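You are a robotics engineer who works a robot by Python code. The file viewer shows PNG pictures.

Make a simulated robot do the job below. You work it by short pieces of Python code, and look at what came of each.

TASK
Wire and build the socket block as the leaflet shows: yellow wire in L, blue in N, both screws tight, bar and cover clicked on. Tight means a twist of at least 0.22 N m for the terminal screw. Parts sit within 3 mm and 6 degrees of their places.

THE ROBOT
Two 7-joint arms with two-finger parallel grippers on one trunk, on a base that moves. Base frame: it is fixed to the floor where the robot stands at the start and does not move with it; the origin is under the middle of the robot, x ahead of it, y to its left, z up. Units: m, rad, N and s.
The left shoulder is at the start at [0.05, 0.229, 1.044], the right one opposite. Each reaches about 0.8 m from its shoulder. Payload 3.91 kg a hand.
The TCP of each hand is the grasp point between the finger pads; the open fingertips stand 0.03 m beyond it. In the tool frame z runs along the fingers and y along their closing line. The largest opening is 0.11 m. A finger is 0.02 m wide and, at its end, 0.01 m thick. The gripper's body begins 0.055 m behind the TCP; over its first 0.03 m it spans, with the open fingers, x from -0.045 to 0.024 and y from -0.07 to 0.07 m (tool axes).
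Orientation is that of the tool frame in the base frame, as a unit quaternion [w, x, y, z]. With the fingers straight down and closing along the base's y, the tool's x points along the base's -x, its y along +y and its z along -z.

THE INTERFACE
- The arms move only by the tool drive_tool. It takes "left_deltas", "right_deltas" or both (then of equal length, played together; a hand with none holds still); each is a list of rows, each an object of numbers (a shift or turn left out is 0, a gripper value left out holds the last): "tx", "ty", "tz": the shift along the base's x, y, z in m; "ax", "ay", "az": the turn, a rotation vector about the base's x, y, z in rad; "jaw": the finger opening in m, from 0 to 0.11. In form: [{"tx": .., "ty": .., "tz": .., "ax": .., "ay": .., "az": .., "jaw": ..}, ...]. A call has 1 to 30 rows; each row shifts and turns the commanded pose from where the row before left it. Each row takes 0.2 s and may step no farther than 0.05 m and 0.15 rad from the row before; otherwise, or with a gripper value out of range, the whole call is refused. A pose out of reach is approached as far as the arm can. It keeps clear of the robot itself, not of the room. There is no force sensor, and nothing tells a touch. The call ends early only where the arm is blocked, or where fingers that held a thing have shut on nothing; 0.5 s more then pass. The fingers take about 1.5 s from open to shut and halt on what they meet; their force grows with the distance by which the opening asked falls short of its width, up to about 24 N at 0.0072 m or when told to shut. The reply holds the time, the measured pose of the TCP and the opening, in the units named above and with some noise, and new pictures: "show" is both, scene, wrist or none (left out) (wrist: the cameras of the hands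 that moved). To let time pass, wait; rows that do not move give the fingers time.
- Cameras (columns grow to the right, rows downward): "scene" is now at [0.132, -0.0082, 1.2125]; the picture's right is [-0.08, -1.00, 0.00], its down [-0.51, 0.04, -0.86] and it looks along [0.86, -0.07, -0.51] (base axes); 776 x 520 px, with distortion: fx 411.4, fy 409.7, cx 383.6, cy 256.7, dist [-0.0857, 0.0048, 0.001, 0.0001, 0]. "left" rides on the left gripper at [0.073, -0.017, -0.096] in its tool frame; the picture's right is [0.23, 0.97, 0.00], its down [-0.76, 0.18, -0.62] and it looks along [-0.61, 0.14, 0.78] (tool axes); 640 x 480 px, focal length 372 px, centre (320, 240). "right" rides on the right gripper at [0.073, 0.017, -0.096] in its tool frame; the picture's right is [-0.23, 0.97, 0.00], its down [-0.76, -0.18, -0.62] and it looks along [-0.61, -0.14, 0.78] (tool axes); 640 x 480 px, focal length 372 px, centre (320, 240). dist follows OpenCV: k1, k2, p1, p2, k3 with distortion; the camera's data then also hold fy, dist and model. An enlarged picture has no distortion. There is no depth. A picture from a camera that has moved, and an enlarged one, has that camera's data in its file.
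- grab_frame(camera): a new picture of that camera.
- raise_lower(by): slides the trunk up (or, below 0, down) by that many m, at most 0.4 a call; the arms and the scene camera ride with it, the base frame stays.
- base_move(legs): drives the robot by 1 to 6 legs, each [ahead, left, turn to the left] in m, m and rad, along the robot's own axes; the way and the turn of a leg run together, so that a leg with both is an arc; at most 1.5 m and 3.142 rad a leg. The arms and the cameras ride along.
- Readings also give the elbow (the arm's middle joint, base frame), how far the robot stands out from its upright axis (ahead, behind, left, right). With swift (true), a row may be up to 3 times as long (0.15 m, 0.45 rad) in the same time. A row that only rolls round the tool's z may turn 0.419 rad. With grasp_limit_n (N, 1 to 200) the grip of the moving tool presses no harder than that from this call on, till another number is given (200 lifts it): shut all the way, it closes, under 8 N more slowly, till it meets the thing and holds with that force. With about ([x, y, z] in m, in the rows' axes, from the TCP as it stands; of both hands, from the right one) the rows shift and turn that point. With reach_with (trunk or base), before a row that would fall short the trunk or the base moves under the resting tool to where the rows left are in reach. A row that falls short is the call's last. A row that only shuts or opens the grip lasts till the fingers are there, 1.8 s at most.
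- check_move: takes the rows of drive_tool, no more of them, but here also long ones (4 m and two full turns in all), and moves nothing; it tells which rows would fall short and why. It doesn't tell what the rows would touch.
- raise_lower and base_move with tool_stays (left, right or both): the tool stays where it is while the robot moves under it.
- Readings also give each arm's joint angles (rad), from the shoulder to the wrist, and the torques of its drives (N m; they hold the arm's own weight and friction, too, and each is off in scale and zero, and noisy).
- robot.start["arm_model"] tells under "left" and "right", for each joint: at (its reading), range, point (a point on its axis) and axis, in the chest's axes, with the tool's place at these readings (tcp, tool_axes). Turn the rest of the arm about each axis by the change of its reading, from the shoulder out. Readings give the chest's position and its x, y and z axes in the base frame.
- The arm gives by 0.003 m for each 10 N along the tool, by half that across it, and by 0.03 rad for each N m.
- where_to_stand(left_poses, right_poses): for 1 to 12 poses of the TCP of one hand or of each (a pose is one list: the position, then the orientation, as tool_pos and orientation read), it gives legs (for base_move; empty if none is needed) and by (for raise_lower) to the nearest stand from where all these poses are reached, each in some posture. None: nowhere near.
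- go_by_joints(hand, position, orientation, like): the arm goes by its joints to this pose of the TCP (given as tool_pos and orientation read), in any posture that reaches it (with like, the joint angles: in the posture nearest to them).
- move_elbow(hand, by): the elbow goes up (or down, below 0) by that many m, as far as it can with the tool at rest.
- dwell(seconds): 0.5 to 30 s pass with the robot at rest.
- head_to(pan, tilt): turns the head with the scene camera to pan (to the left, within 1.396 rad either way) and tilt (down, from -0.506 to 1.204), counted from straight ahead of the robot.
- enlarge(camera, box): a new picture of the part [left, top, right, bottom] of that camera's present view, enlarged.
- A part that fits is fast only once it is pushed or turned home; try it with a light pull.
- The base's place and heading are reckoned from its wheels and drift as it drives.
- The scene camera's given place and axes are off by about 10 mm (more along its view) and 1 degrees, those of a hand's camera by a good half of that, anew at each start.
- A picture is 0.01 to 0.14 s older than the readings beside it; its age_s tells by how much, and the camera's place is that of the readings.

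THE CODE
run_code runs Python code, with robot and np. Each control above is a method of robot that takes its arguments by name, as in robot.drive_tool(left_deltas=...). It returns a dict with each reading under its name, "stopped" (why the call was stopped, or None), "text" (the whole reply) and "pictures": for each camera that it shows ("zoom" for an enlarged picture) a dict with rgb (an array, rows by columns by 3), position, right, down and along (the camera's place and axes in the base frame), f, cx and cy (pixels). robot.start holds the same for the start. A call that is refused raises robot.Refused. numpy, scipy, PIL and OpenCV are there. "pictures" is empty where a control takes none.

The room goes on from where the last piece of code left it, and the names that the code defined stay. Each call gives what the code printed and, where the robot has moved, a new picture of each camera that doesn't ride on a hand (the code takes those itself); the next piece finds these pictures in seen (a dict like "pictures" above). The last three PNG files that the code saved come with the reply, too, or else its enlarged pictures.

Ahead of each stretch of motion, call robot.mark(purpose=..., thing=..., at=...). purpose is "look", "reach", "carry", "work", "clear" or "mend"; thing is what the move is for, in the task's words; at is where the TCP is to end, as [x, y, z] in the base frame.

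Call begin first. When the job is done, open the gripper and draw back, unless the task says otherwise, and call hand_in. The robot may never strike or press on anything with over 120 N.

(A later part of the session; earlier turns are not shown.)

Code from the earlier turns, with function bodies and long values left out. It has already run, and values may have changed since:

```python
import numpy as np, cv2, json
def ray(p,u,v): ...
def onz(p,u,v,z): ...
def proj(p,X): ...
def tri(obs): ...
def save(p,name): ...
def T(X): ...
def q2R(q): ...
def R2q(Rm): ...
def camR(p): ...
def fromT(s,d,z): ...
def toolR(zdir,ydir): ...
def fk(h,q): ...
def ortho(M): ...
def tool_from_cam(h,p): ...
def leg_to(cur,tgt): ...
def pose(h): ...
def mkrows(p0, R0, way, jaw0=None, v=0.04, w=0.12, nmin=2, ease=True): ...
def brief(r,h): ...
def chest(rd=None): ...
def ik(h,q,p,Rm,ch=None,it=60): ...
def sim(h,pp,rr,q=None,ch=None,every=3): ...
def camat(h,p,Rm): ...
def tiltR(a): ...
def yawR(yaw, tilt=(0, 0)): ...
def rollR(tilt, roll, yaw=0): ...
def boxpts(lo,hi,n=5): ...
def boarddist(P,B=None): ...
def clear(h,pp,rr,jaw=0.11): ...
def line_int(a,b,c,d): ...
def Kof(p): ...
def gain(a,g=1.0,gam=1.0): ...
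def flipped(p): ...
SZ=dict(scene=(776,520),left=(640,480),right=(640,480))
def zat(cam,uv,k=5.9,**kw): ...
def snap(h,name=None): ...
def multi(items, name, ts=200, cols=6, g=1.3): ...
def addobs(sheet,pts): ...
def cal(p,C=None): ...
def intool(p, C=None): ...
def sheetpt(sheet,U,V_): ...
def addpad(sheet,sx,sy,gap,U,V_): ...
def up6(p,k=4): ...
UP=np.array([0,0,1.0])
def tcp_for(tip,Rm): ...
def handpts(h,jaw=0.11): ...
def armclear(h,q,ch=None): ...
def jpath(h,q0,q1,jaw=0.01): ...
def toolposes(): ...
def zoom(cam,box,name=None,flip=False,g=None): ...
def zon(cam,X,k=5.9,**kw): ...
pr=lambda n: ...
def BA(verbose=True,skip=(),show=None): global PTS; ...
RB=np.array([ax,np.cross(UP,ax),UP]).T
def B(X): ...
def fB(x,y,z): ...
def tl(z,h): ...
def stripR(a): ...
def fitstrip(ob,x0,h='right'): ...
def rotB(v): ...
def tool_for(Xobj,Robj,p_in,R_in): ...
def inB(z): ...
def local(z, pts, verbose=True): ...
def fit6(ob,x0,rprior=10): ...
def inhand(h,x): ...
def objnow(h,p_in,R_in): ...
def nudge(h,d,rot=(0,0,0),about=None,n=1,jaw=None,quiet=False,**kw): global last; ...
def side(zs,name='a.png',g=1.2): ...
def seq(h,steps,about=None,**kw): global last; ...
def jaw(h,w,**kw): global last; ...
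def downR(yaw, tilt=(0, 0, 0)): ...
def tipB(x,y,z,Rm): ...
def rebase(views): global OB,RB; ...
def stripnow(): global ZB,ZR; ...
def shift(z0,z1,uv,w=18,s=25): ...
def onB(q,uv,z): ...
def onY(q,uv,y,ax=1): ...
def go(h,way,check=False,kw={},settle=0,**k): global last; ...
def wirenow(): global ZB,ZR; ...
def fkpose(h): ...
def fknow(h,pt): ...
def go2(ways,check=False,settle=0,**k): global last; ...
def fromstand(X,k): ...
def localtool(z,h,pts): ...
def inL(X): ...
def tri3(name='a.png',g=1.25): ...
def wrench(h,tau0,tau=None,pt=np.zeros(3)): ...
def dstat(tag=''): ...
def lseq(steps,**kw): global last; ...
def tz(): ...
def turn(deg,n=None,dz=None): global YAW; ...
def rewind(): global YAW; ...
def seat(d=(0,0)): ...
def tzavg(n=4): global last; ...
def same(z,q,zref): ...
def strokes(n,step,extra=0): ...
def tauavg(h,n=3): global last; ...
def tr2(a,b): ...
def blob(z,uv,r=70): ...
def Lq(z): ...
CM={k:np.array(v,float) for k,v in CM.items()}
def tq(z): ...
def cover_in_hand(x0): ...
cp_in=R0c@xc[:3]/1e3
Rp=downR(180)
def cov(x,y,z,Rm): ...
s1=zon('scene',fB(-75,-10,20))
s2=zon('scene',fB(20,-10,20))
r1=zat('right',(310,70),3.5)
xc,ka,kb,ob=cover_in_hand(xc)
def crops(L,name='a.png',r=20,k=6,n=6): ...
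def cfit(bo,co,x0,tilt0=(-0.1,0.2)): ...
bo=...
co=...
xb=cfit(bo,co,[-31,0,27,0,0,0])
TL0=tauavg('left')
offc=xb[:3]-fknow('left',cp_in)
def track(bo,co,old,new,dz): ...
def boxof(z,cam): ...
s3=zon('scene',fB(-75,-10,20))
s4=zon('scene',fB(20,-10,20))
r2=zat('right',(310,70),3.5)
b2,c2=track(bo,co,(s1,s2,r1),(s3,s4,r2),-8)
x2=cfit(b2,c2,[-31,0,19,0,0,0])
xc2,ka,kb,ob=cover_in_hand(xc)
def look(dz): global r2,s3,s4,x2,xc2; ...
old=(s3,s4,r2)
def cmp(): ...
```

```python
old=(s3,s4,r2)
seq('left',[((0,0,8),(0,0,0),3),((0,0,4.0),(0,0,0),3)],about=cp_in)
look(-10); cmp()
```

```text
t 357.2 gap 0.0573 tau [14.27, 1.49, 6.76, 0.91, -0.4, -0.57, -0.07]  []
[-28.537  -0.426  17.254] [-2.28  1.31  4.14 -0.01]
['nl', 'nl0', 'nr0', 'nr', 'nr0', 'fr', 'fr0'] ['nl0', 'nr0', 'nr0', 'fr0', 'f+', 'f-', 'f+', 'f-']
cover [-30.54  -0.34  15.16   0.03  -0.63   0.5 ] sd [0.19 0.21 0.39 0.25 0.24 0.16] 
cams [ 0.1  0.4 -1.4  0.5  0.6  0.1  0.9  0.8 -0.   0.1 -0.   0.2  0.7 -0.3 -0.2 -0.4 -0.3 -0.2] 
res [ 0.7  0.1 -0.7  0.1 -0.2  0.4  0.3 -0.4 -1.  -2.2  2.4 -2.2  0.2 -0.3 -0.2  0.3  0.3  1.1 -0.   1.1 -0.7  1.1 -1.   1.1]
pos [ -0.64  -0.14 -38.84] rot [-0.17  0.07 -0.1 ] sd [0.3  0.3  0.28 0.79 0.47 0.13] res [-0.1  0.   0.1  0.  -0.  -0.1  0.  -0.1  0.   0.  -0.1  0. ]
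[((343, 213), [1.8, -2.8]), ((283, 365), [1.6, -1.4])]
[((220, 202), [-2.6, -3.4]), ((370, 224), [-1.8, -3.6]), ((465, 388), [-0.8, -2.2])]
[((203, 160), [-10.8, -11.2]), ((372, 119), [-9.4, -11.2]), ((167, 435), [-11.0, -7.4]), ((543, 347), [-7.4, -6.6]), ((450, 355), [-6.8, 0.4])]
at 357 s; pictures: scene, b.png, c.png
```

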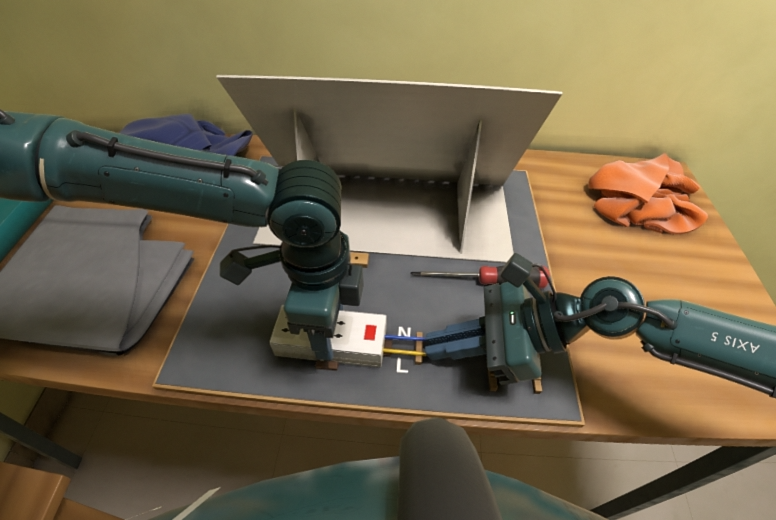

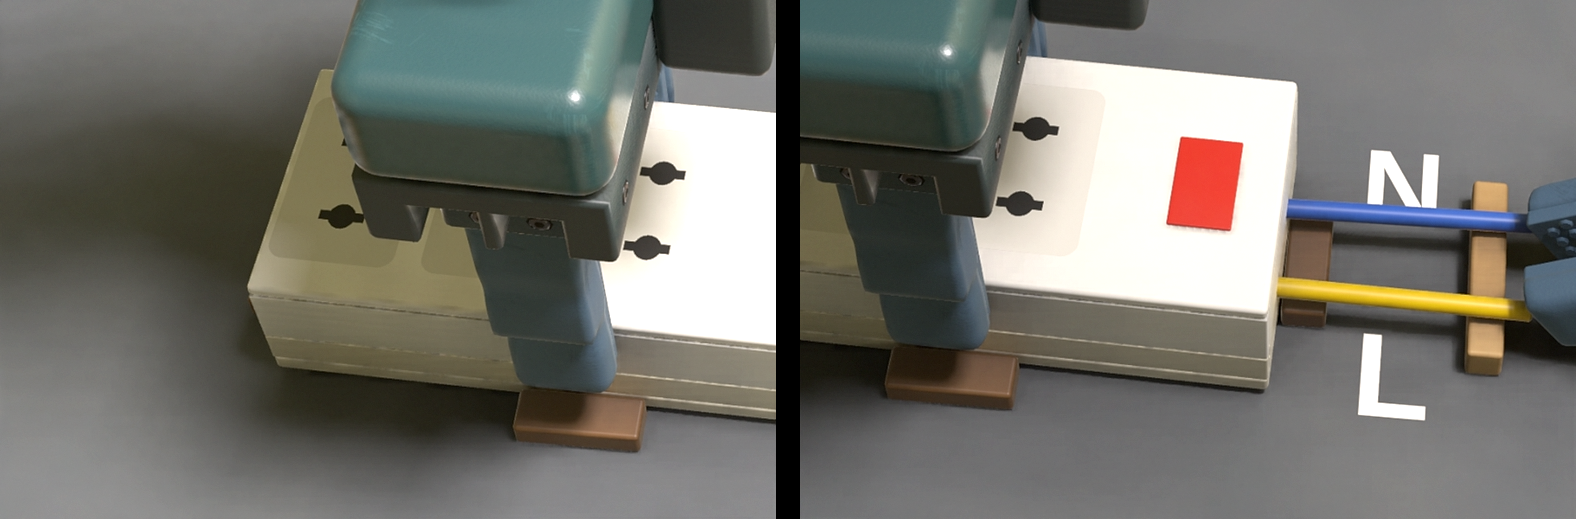

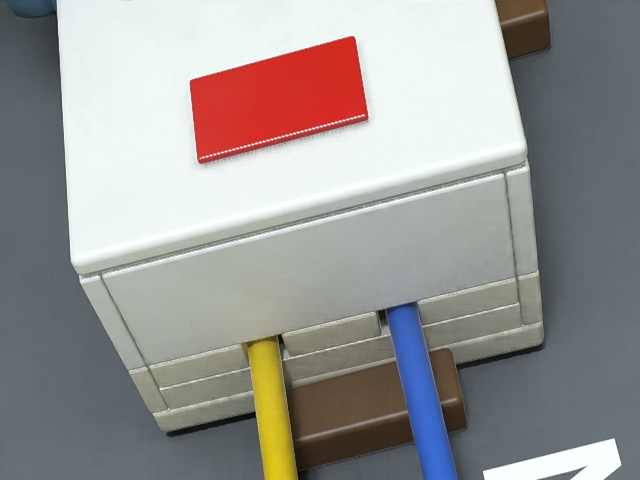

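```python
seq('left',[((0,0,-3.0),(0,0,0),2)],about=cp_in)
print(fknow('left',cp_in)+offc,wrench('left',TL0,pt=cp_in))
p,Rm=pose('left')
robot.mark(purpose='clear',thing='cover',at=[float(v) for v in tipB(-150,-20,130,Rp)])
g=jaw('left',0.085)
s5=zon('scene',fB(60,0,16)); r3=zat('right',(325,150),3.5); side([s5,r3],'a.png',1.2)
qq=inB(s5)
for X in ([39.3,-29,0],[95.6,-9.5,12],[95.6,11,12]): print(X,np.round(proj(qq,np.array(X,float)),1))
```

```text
t 357.9 gap 0.0573 tau [12.58, 0.71, 5.22, 0.21, -0.57, -0.59, -0.08]  []
[-29.015  -0.164  15.715] [-2.41  2.04 -1.62 -0.02]
t 358.7 gap 0.0852 
[39.3, -29, 0] [280.5 404.1]
[95.6, -9.5, 12] [545.  325.3]
[95.6, 11, 12] [549.2 243.3]
at 359 s; pictures: scene, a.png
```

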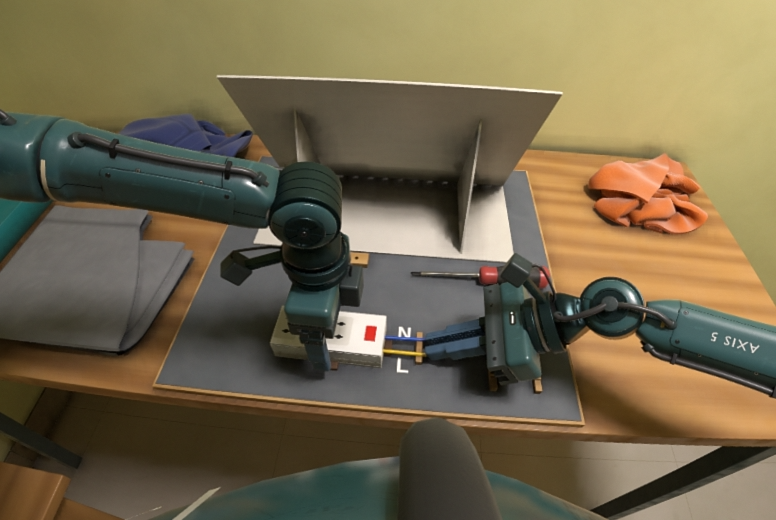

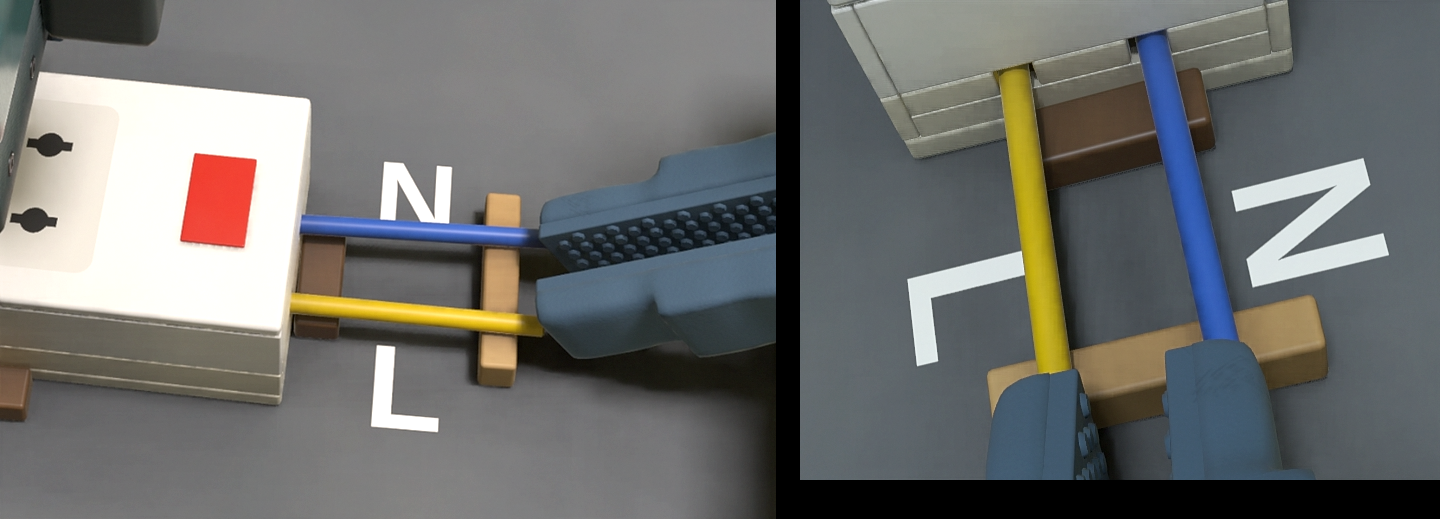

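```python
pl,Rl=pose('left');pr,Rr_=pose('right')
wl=[(pl+UP*0.04,Rl),(pl+RB@np.array([-0.10,-0.01,0.13]),Rl)]
wr=[(pr+RB@np.array([0.02,0,0.03]),Rr_),(pr+RB@np.array([0.06,-0.01,0.13]),Rr_,0.08)]
for h,w_ in (('left',wl),('right',wr)):
    pp,rr=go(h,w_,check=True,v=0.035); clear(h,pp,rr,0.085)
```

```text
6 every row is in reach
board clearance 0.155 at 4 max d 0.147
6 every row is in reach
board clearance 0.167 at 3 max d 0.143
at 359 s; pictures: scene
```

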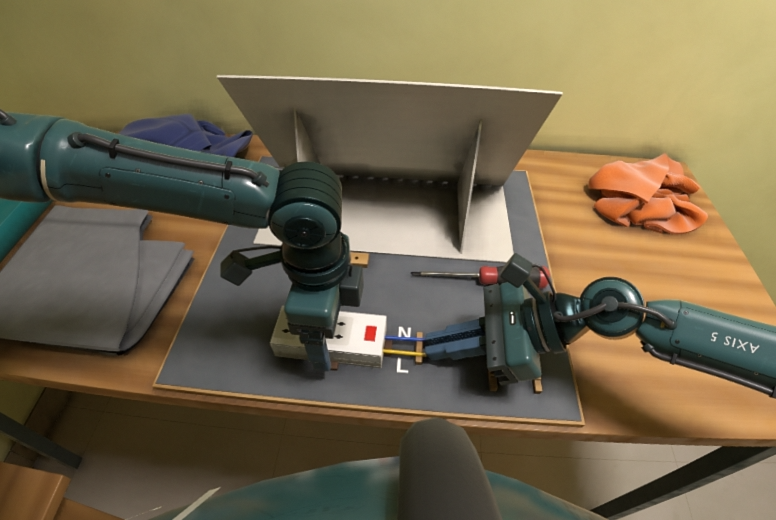

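```python
robot.mark(purpose='clear',thing='socket block',at=[float(v) for v in wl[-1][0]])
go2({'left':wl,'right':wr},v=0.028)
s6=zon('scene',fB(60,0,16)); s7=zon('scene',fB(-45,0,16)); side([s7,s6],'a.png',1.1)
s8=zon('scene',fB(160,110,10),k=3.5); ql=snap('left'); side([s8,ql],'b.png',1.1)
qr=snap('right','r.png')
```

```text
left t 360.7  gap 0.0852 q [ 1.81  0.96 -1.76  2.14  1.69 -1.5  -0.42] tau [10.79, -1.65, 5.86, -0.76, 0.01, -0.12, -0.01] err [ 0.2 -1.6  0. ] []
right t 360.7  gap 0.0799 q [ 1.13  1.13 -1.36  2.09 -1.04  0.75 -0.99] tau [8.75, 1.74, 5.33, 0.73, 0.58, -0.44, -0.02] err [-1.1  3.   1.2] []
at 361 s; pictures: scene, a.png, b.png, r.png
```

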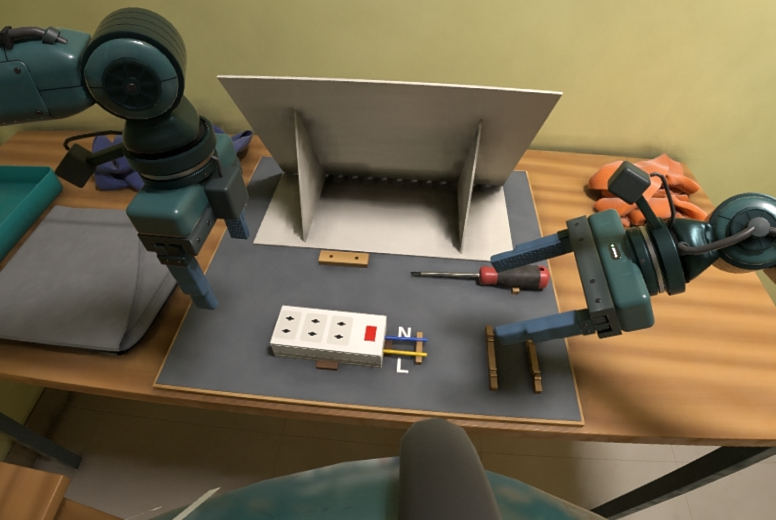

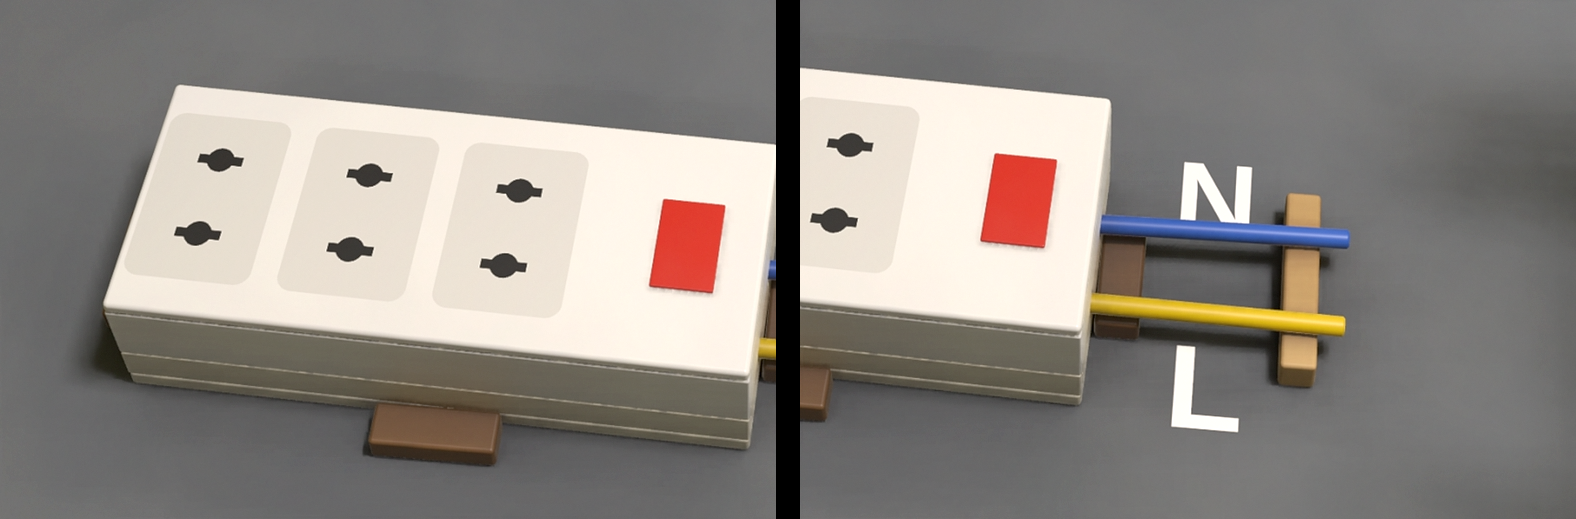

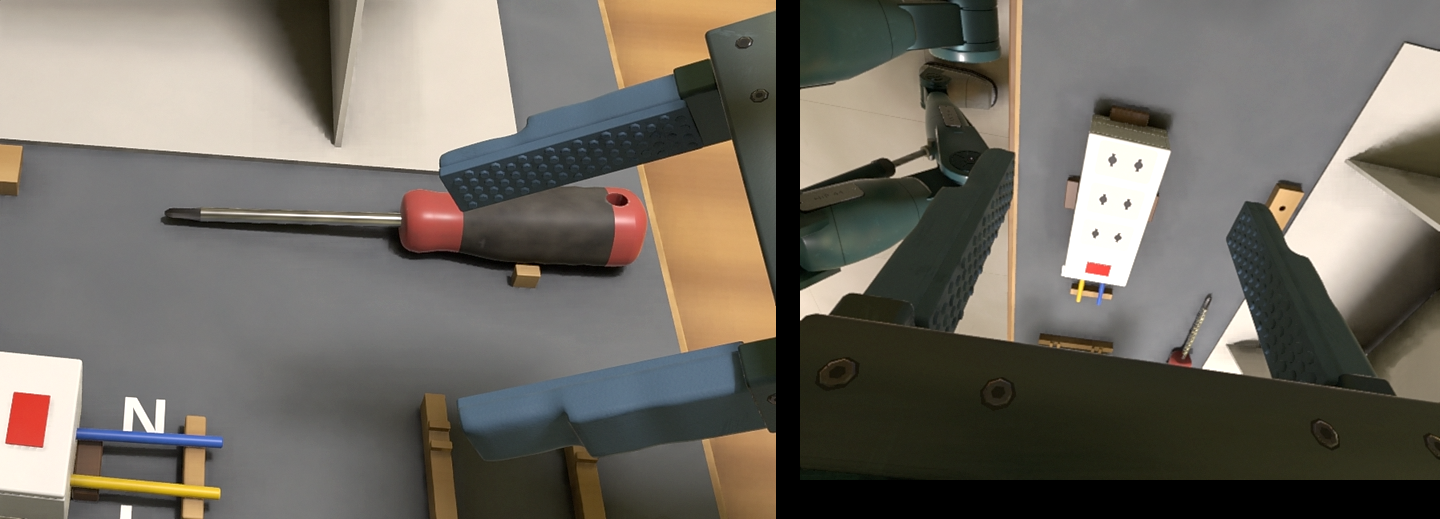

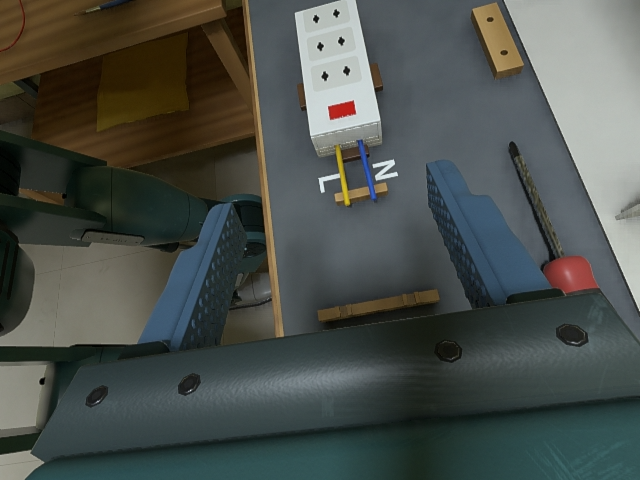

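```python
q6=local(s6,{'b_nr0':(280.5,405)})
print('yellow end',np.round(onB(q6,(545,326),12),1),'blue end',np.round(onB(q6,(549,239),12),1))
side([zat('left',(328,135),5.5),zat('right',(348,160),4.5)],'a.png',1.3)
```

```text
scene shift [0.11 0.14 0.06] res [ 0.1 -0.1]
yellow end [95.7 -9.4 12. ] blue end [95.6 12.3 12. ]
at 361 s; pictures: a.png
```

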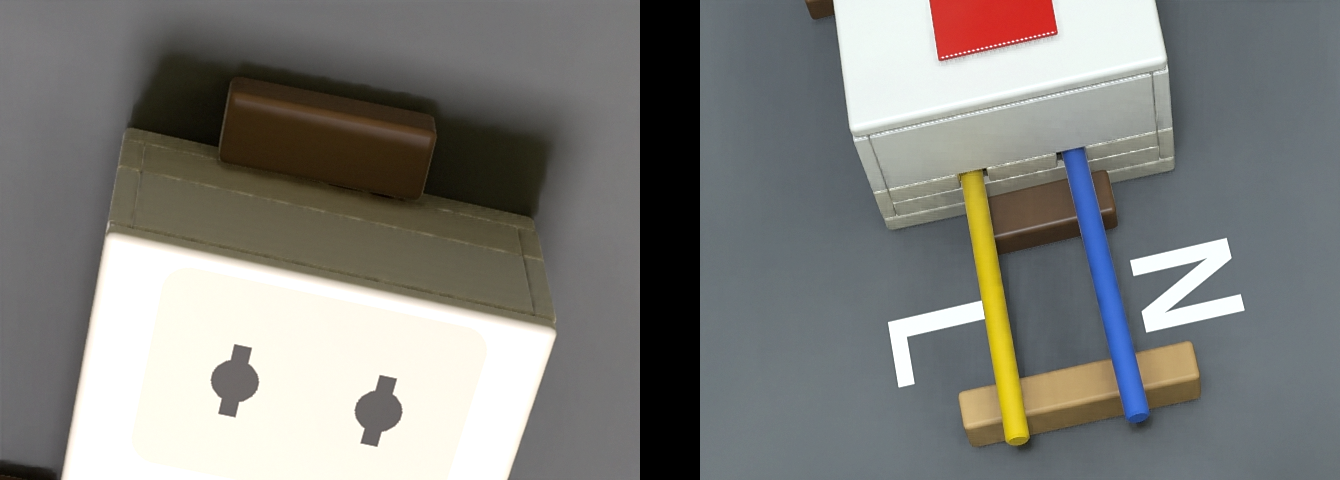

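```python
zr=zat('right',(348,160),4.5)
q7=inB(s7);q6=inB(s6)
hs={k:onB(q7,blob(s7,uv,30),34) for k,uv in {'n+':(198,233),'n-':(220,160),'m+':(349,249),'m-':(369,175),'f+':(503,265),'f-':(519,190)}.items()}
a=(hs['f+']+hs['f-']-hs['n+']-hs['n-'])/2;yaw=np.arctan2(a[1],a[0]);print('block yaw',np.degrees(yaw))
c6=(onB(q6,blob(s6,(34,219),30),34)+onB(q6,blob(s6,(49,145),30),34))/2;print(c6)
q6=local(s6,{'b_nr0':(280.5,405)});qz=local(zr,{'b_nr0':(188,230),'b_fr0':(475,169)})
for n,a_,b_ in (('yellow end',(545,326),(317,440)),('blue end',(549,239),(437,417))):
    print(n,tri([(q6,*a_),(qz,*b_)]))
for n,uv in (('yellow exit',(296,304)),('blue exit',(305,224))): print(n,np.round(onB(q6,uv,12),1))
```

```text
block yaw 0.043202785907843315
[-17.035   0.395  34.   ]
scene shift [0.11 0.14 0.06] res [ 0.1 -0.1]
right shift [-0.1  -0.59  0.37] res [-0.7  0.4  0.4 -0.5]
yellow end (array([95.71 , -9.133, 11.442]), [array([-0.1, -0.1]), array([-0.1,  0.1])])
blue end (array([95.646, 12.743, 11.25 ]), [array([0., 0.]), array([ 0., -0.])])
yellow exit [ 40.6 -10.6  12. ]
blue exit [40.4  9.6 12. ]
at 361 s; pictures: 1481_zoom.png
```

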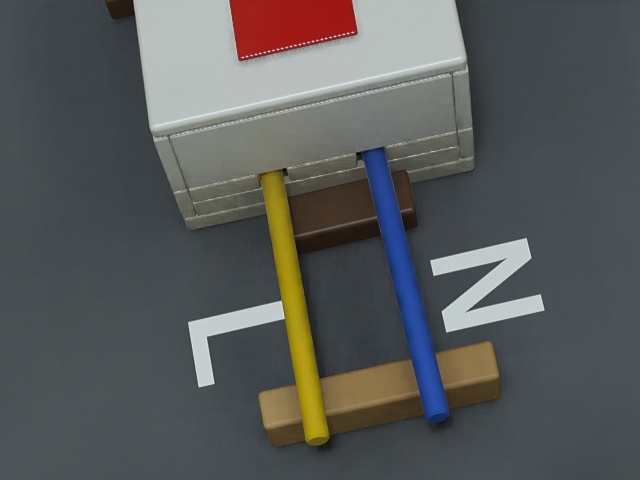

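Request:
hand_in()

```text
Handed in.
```

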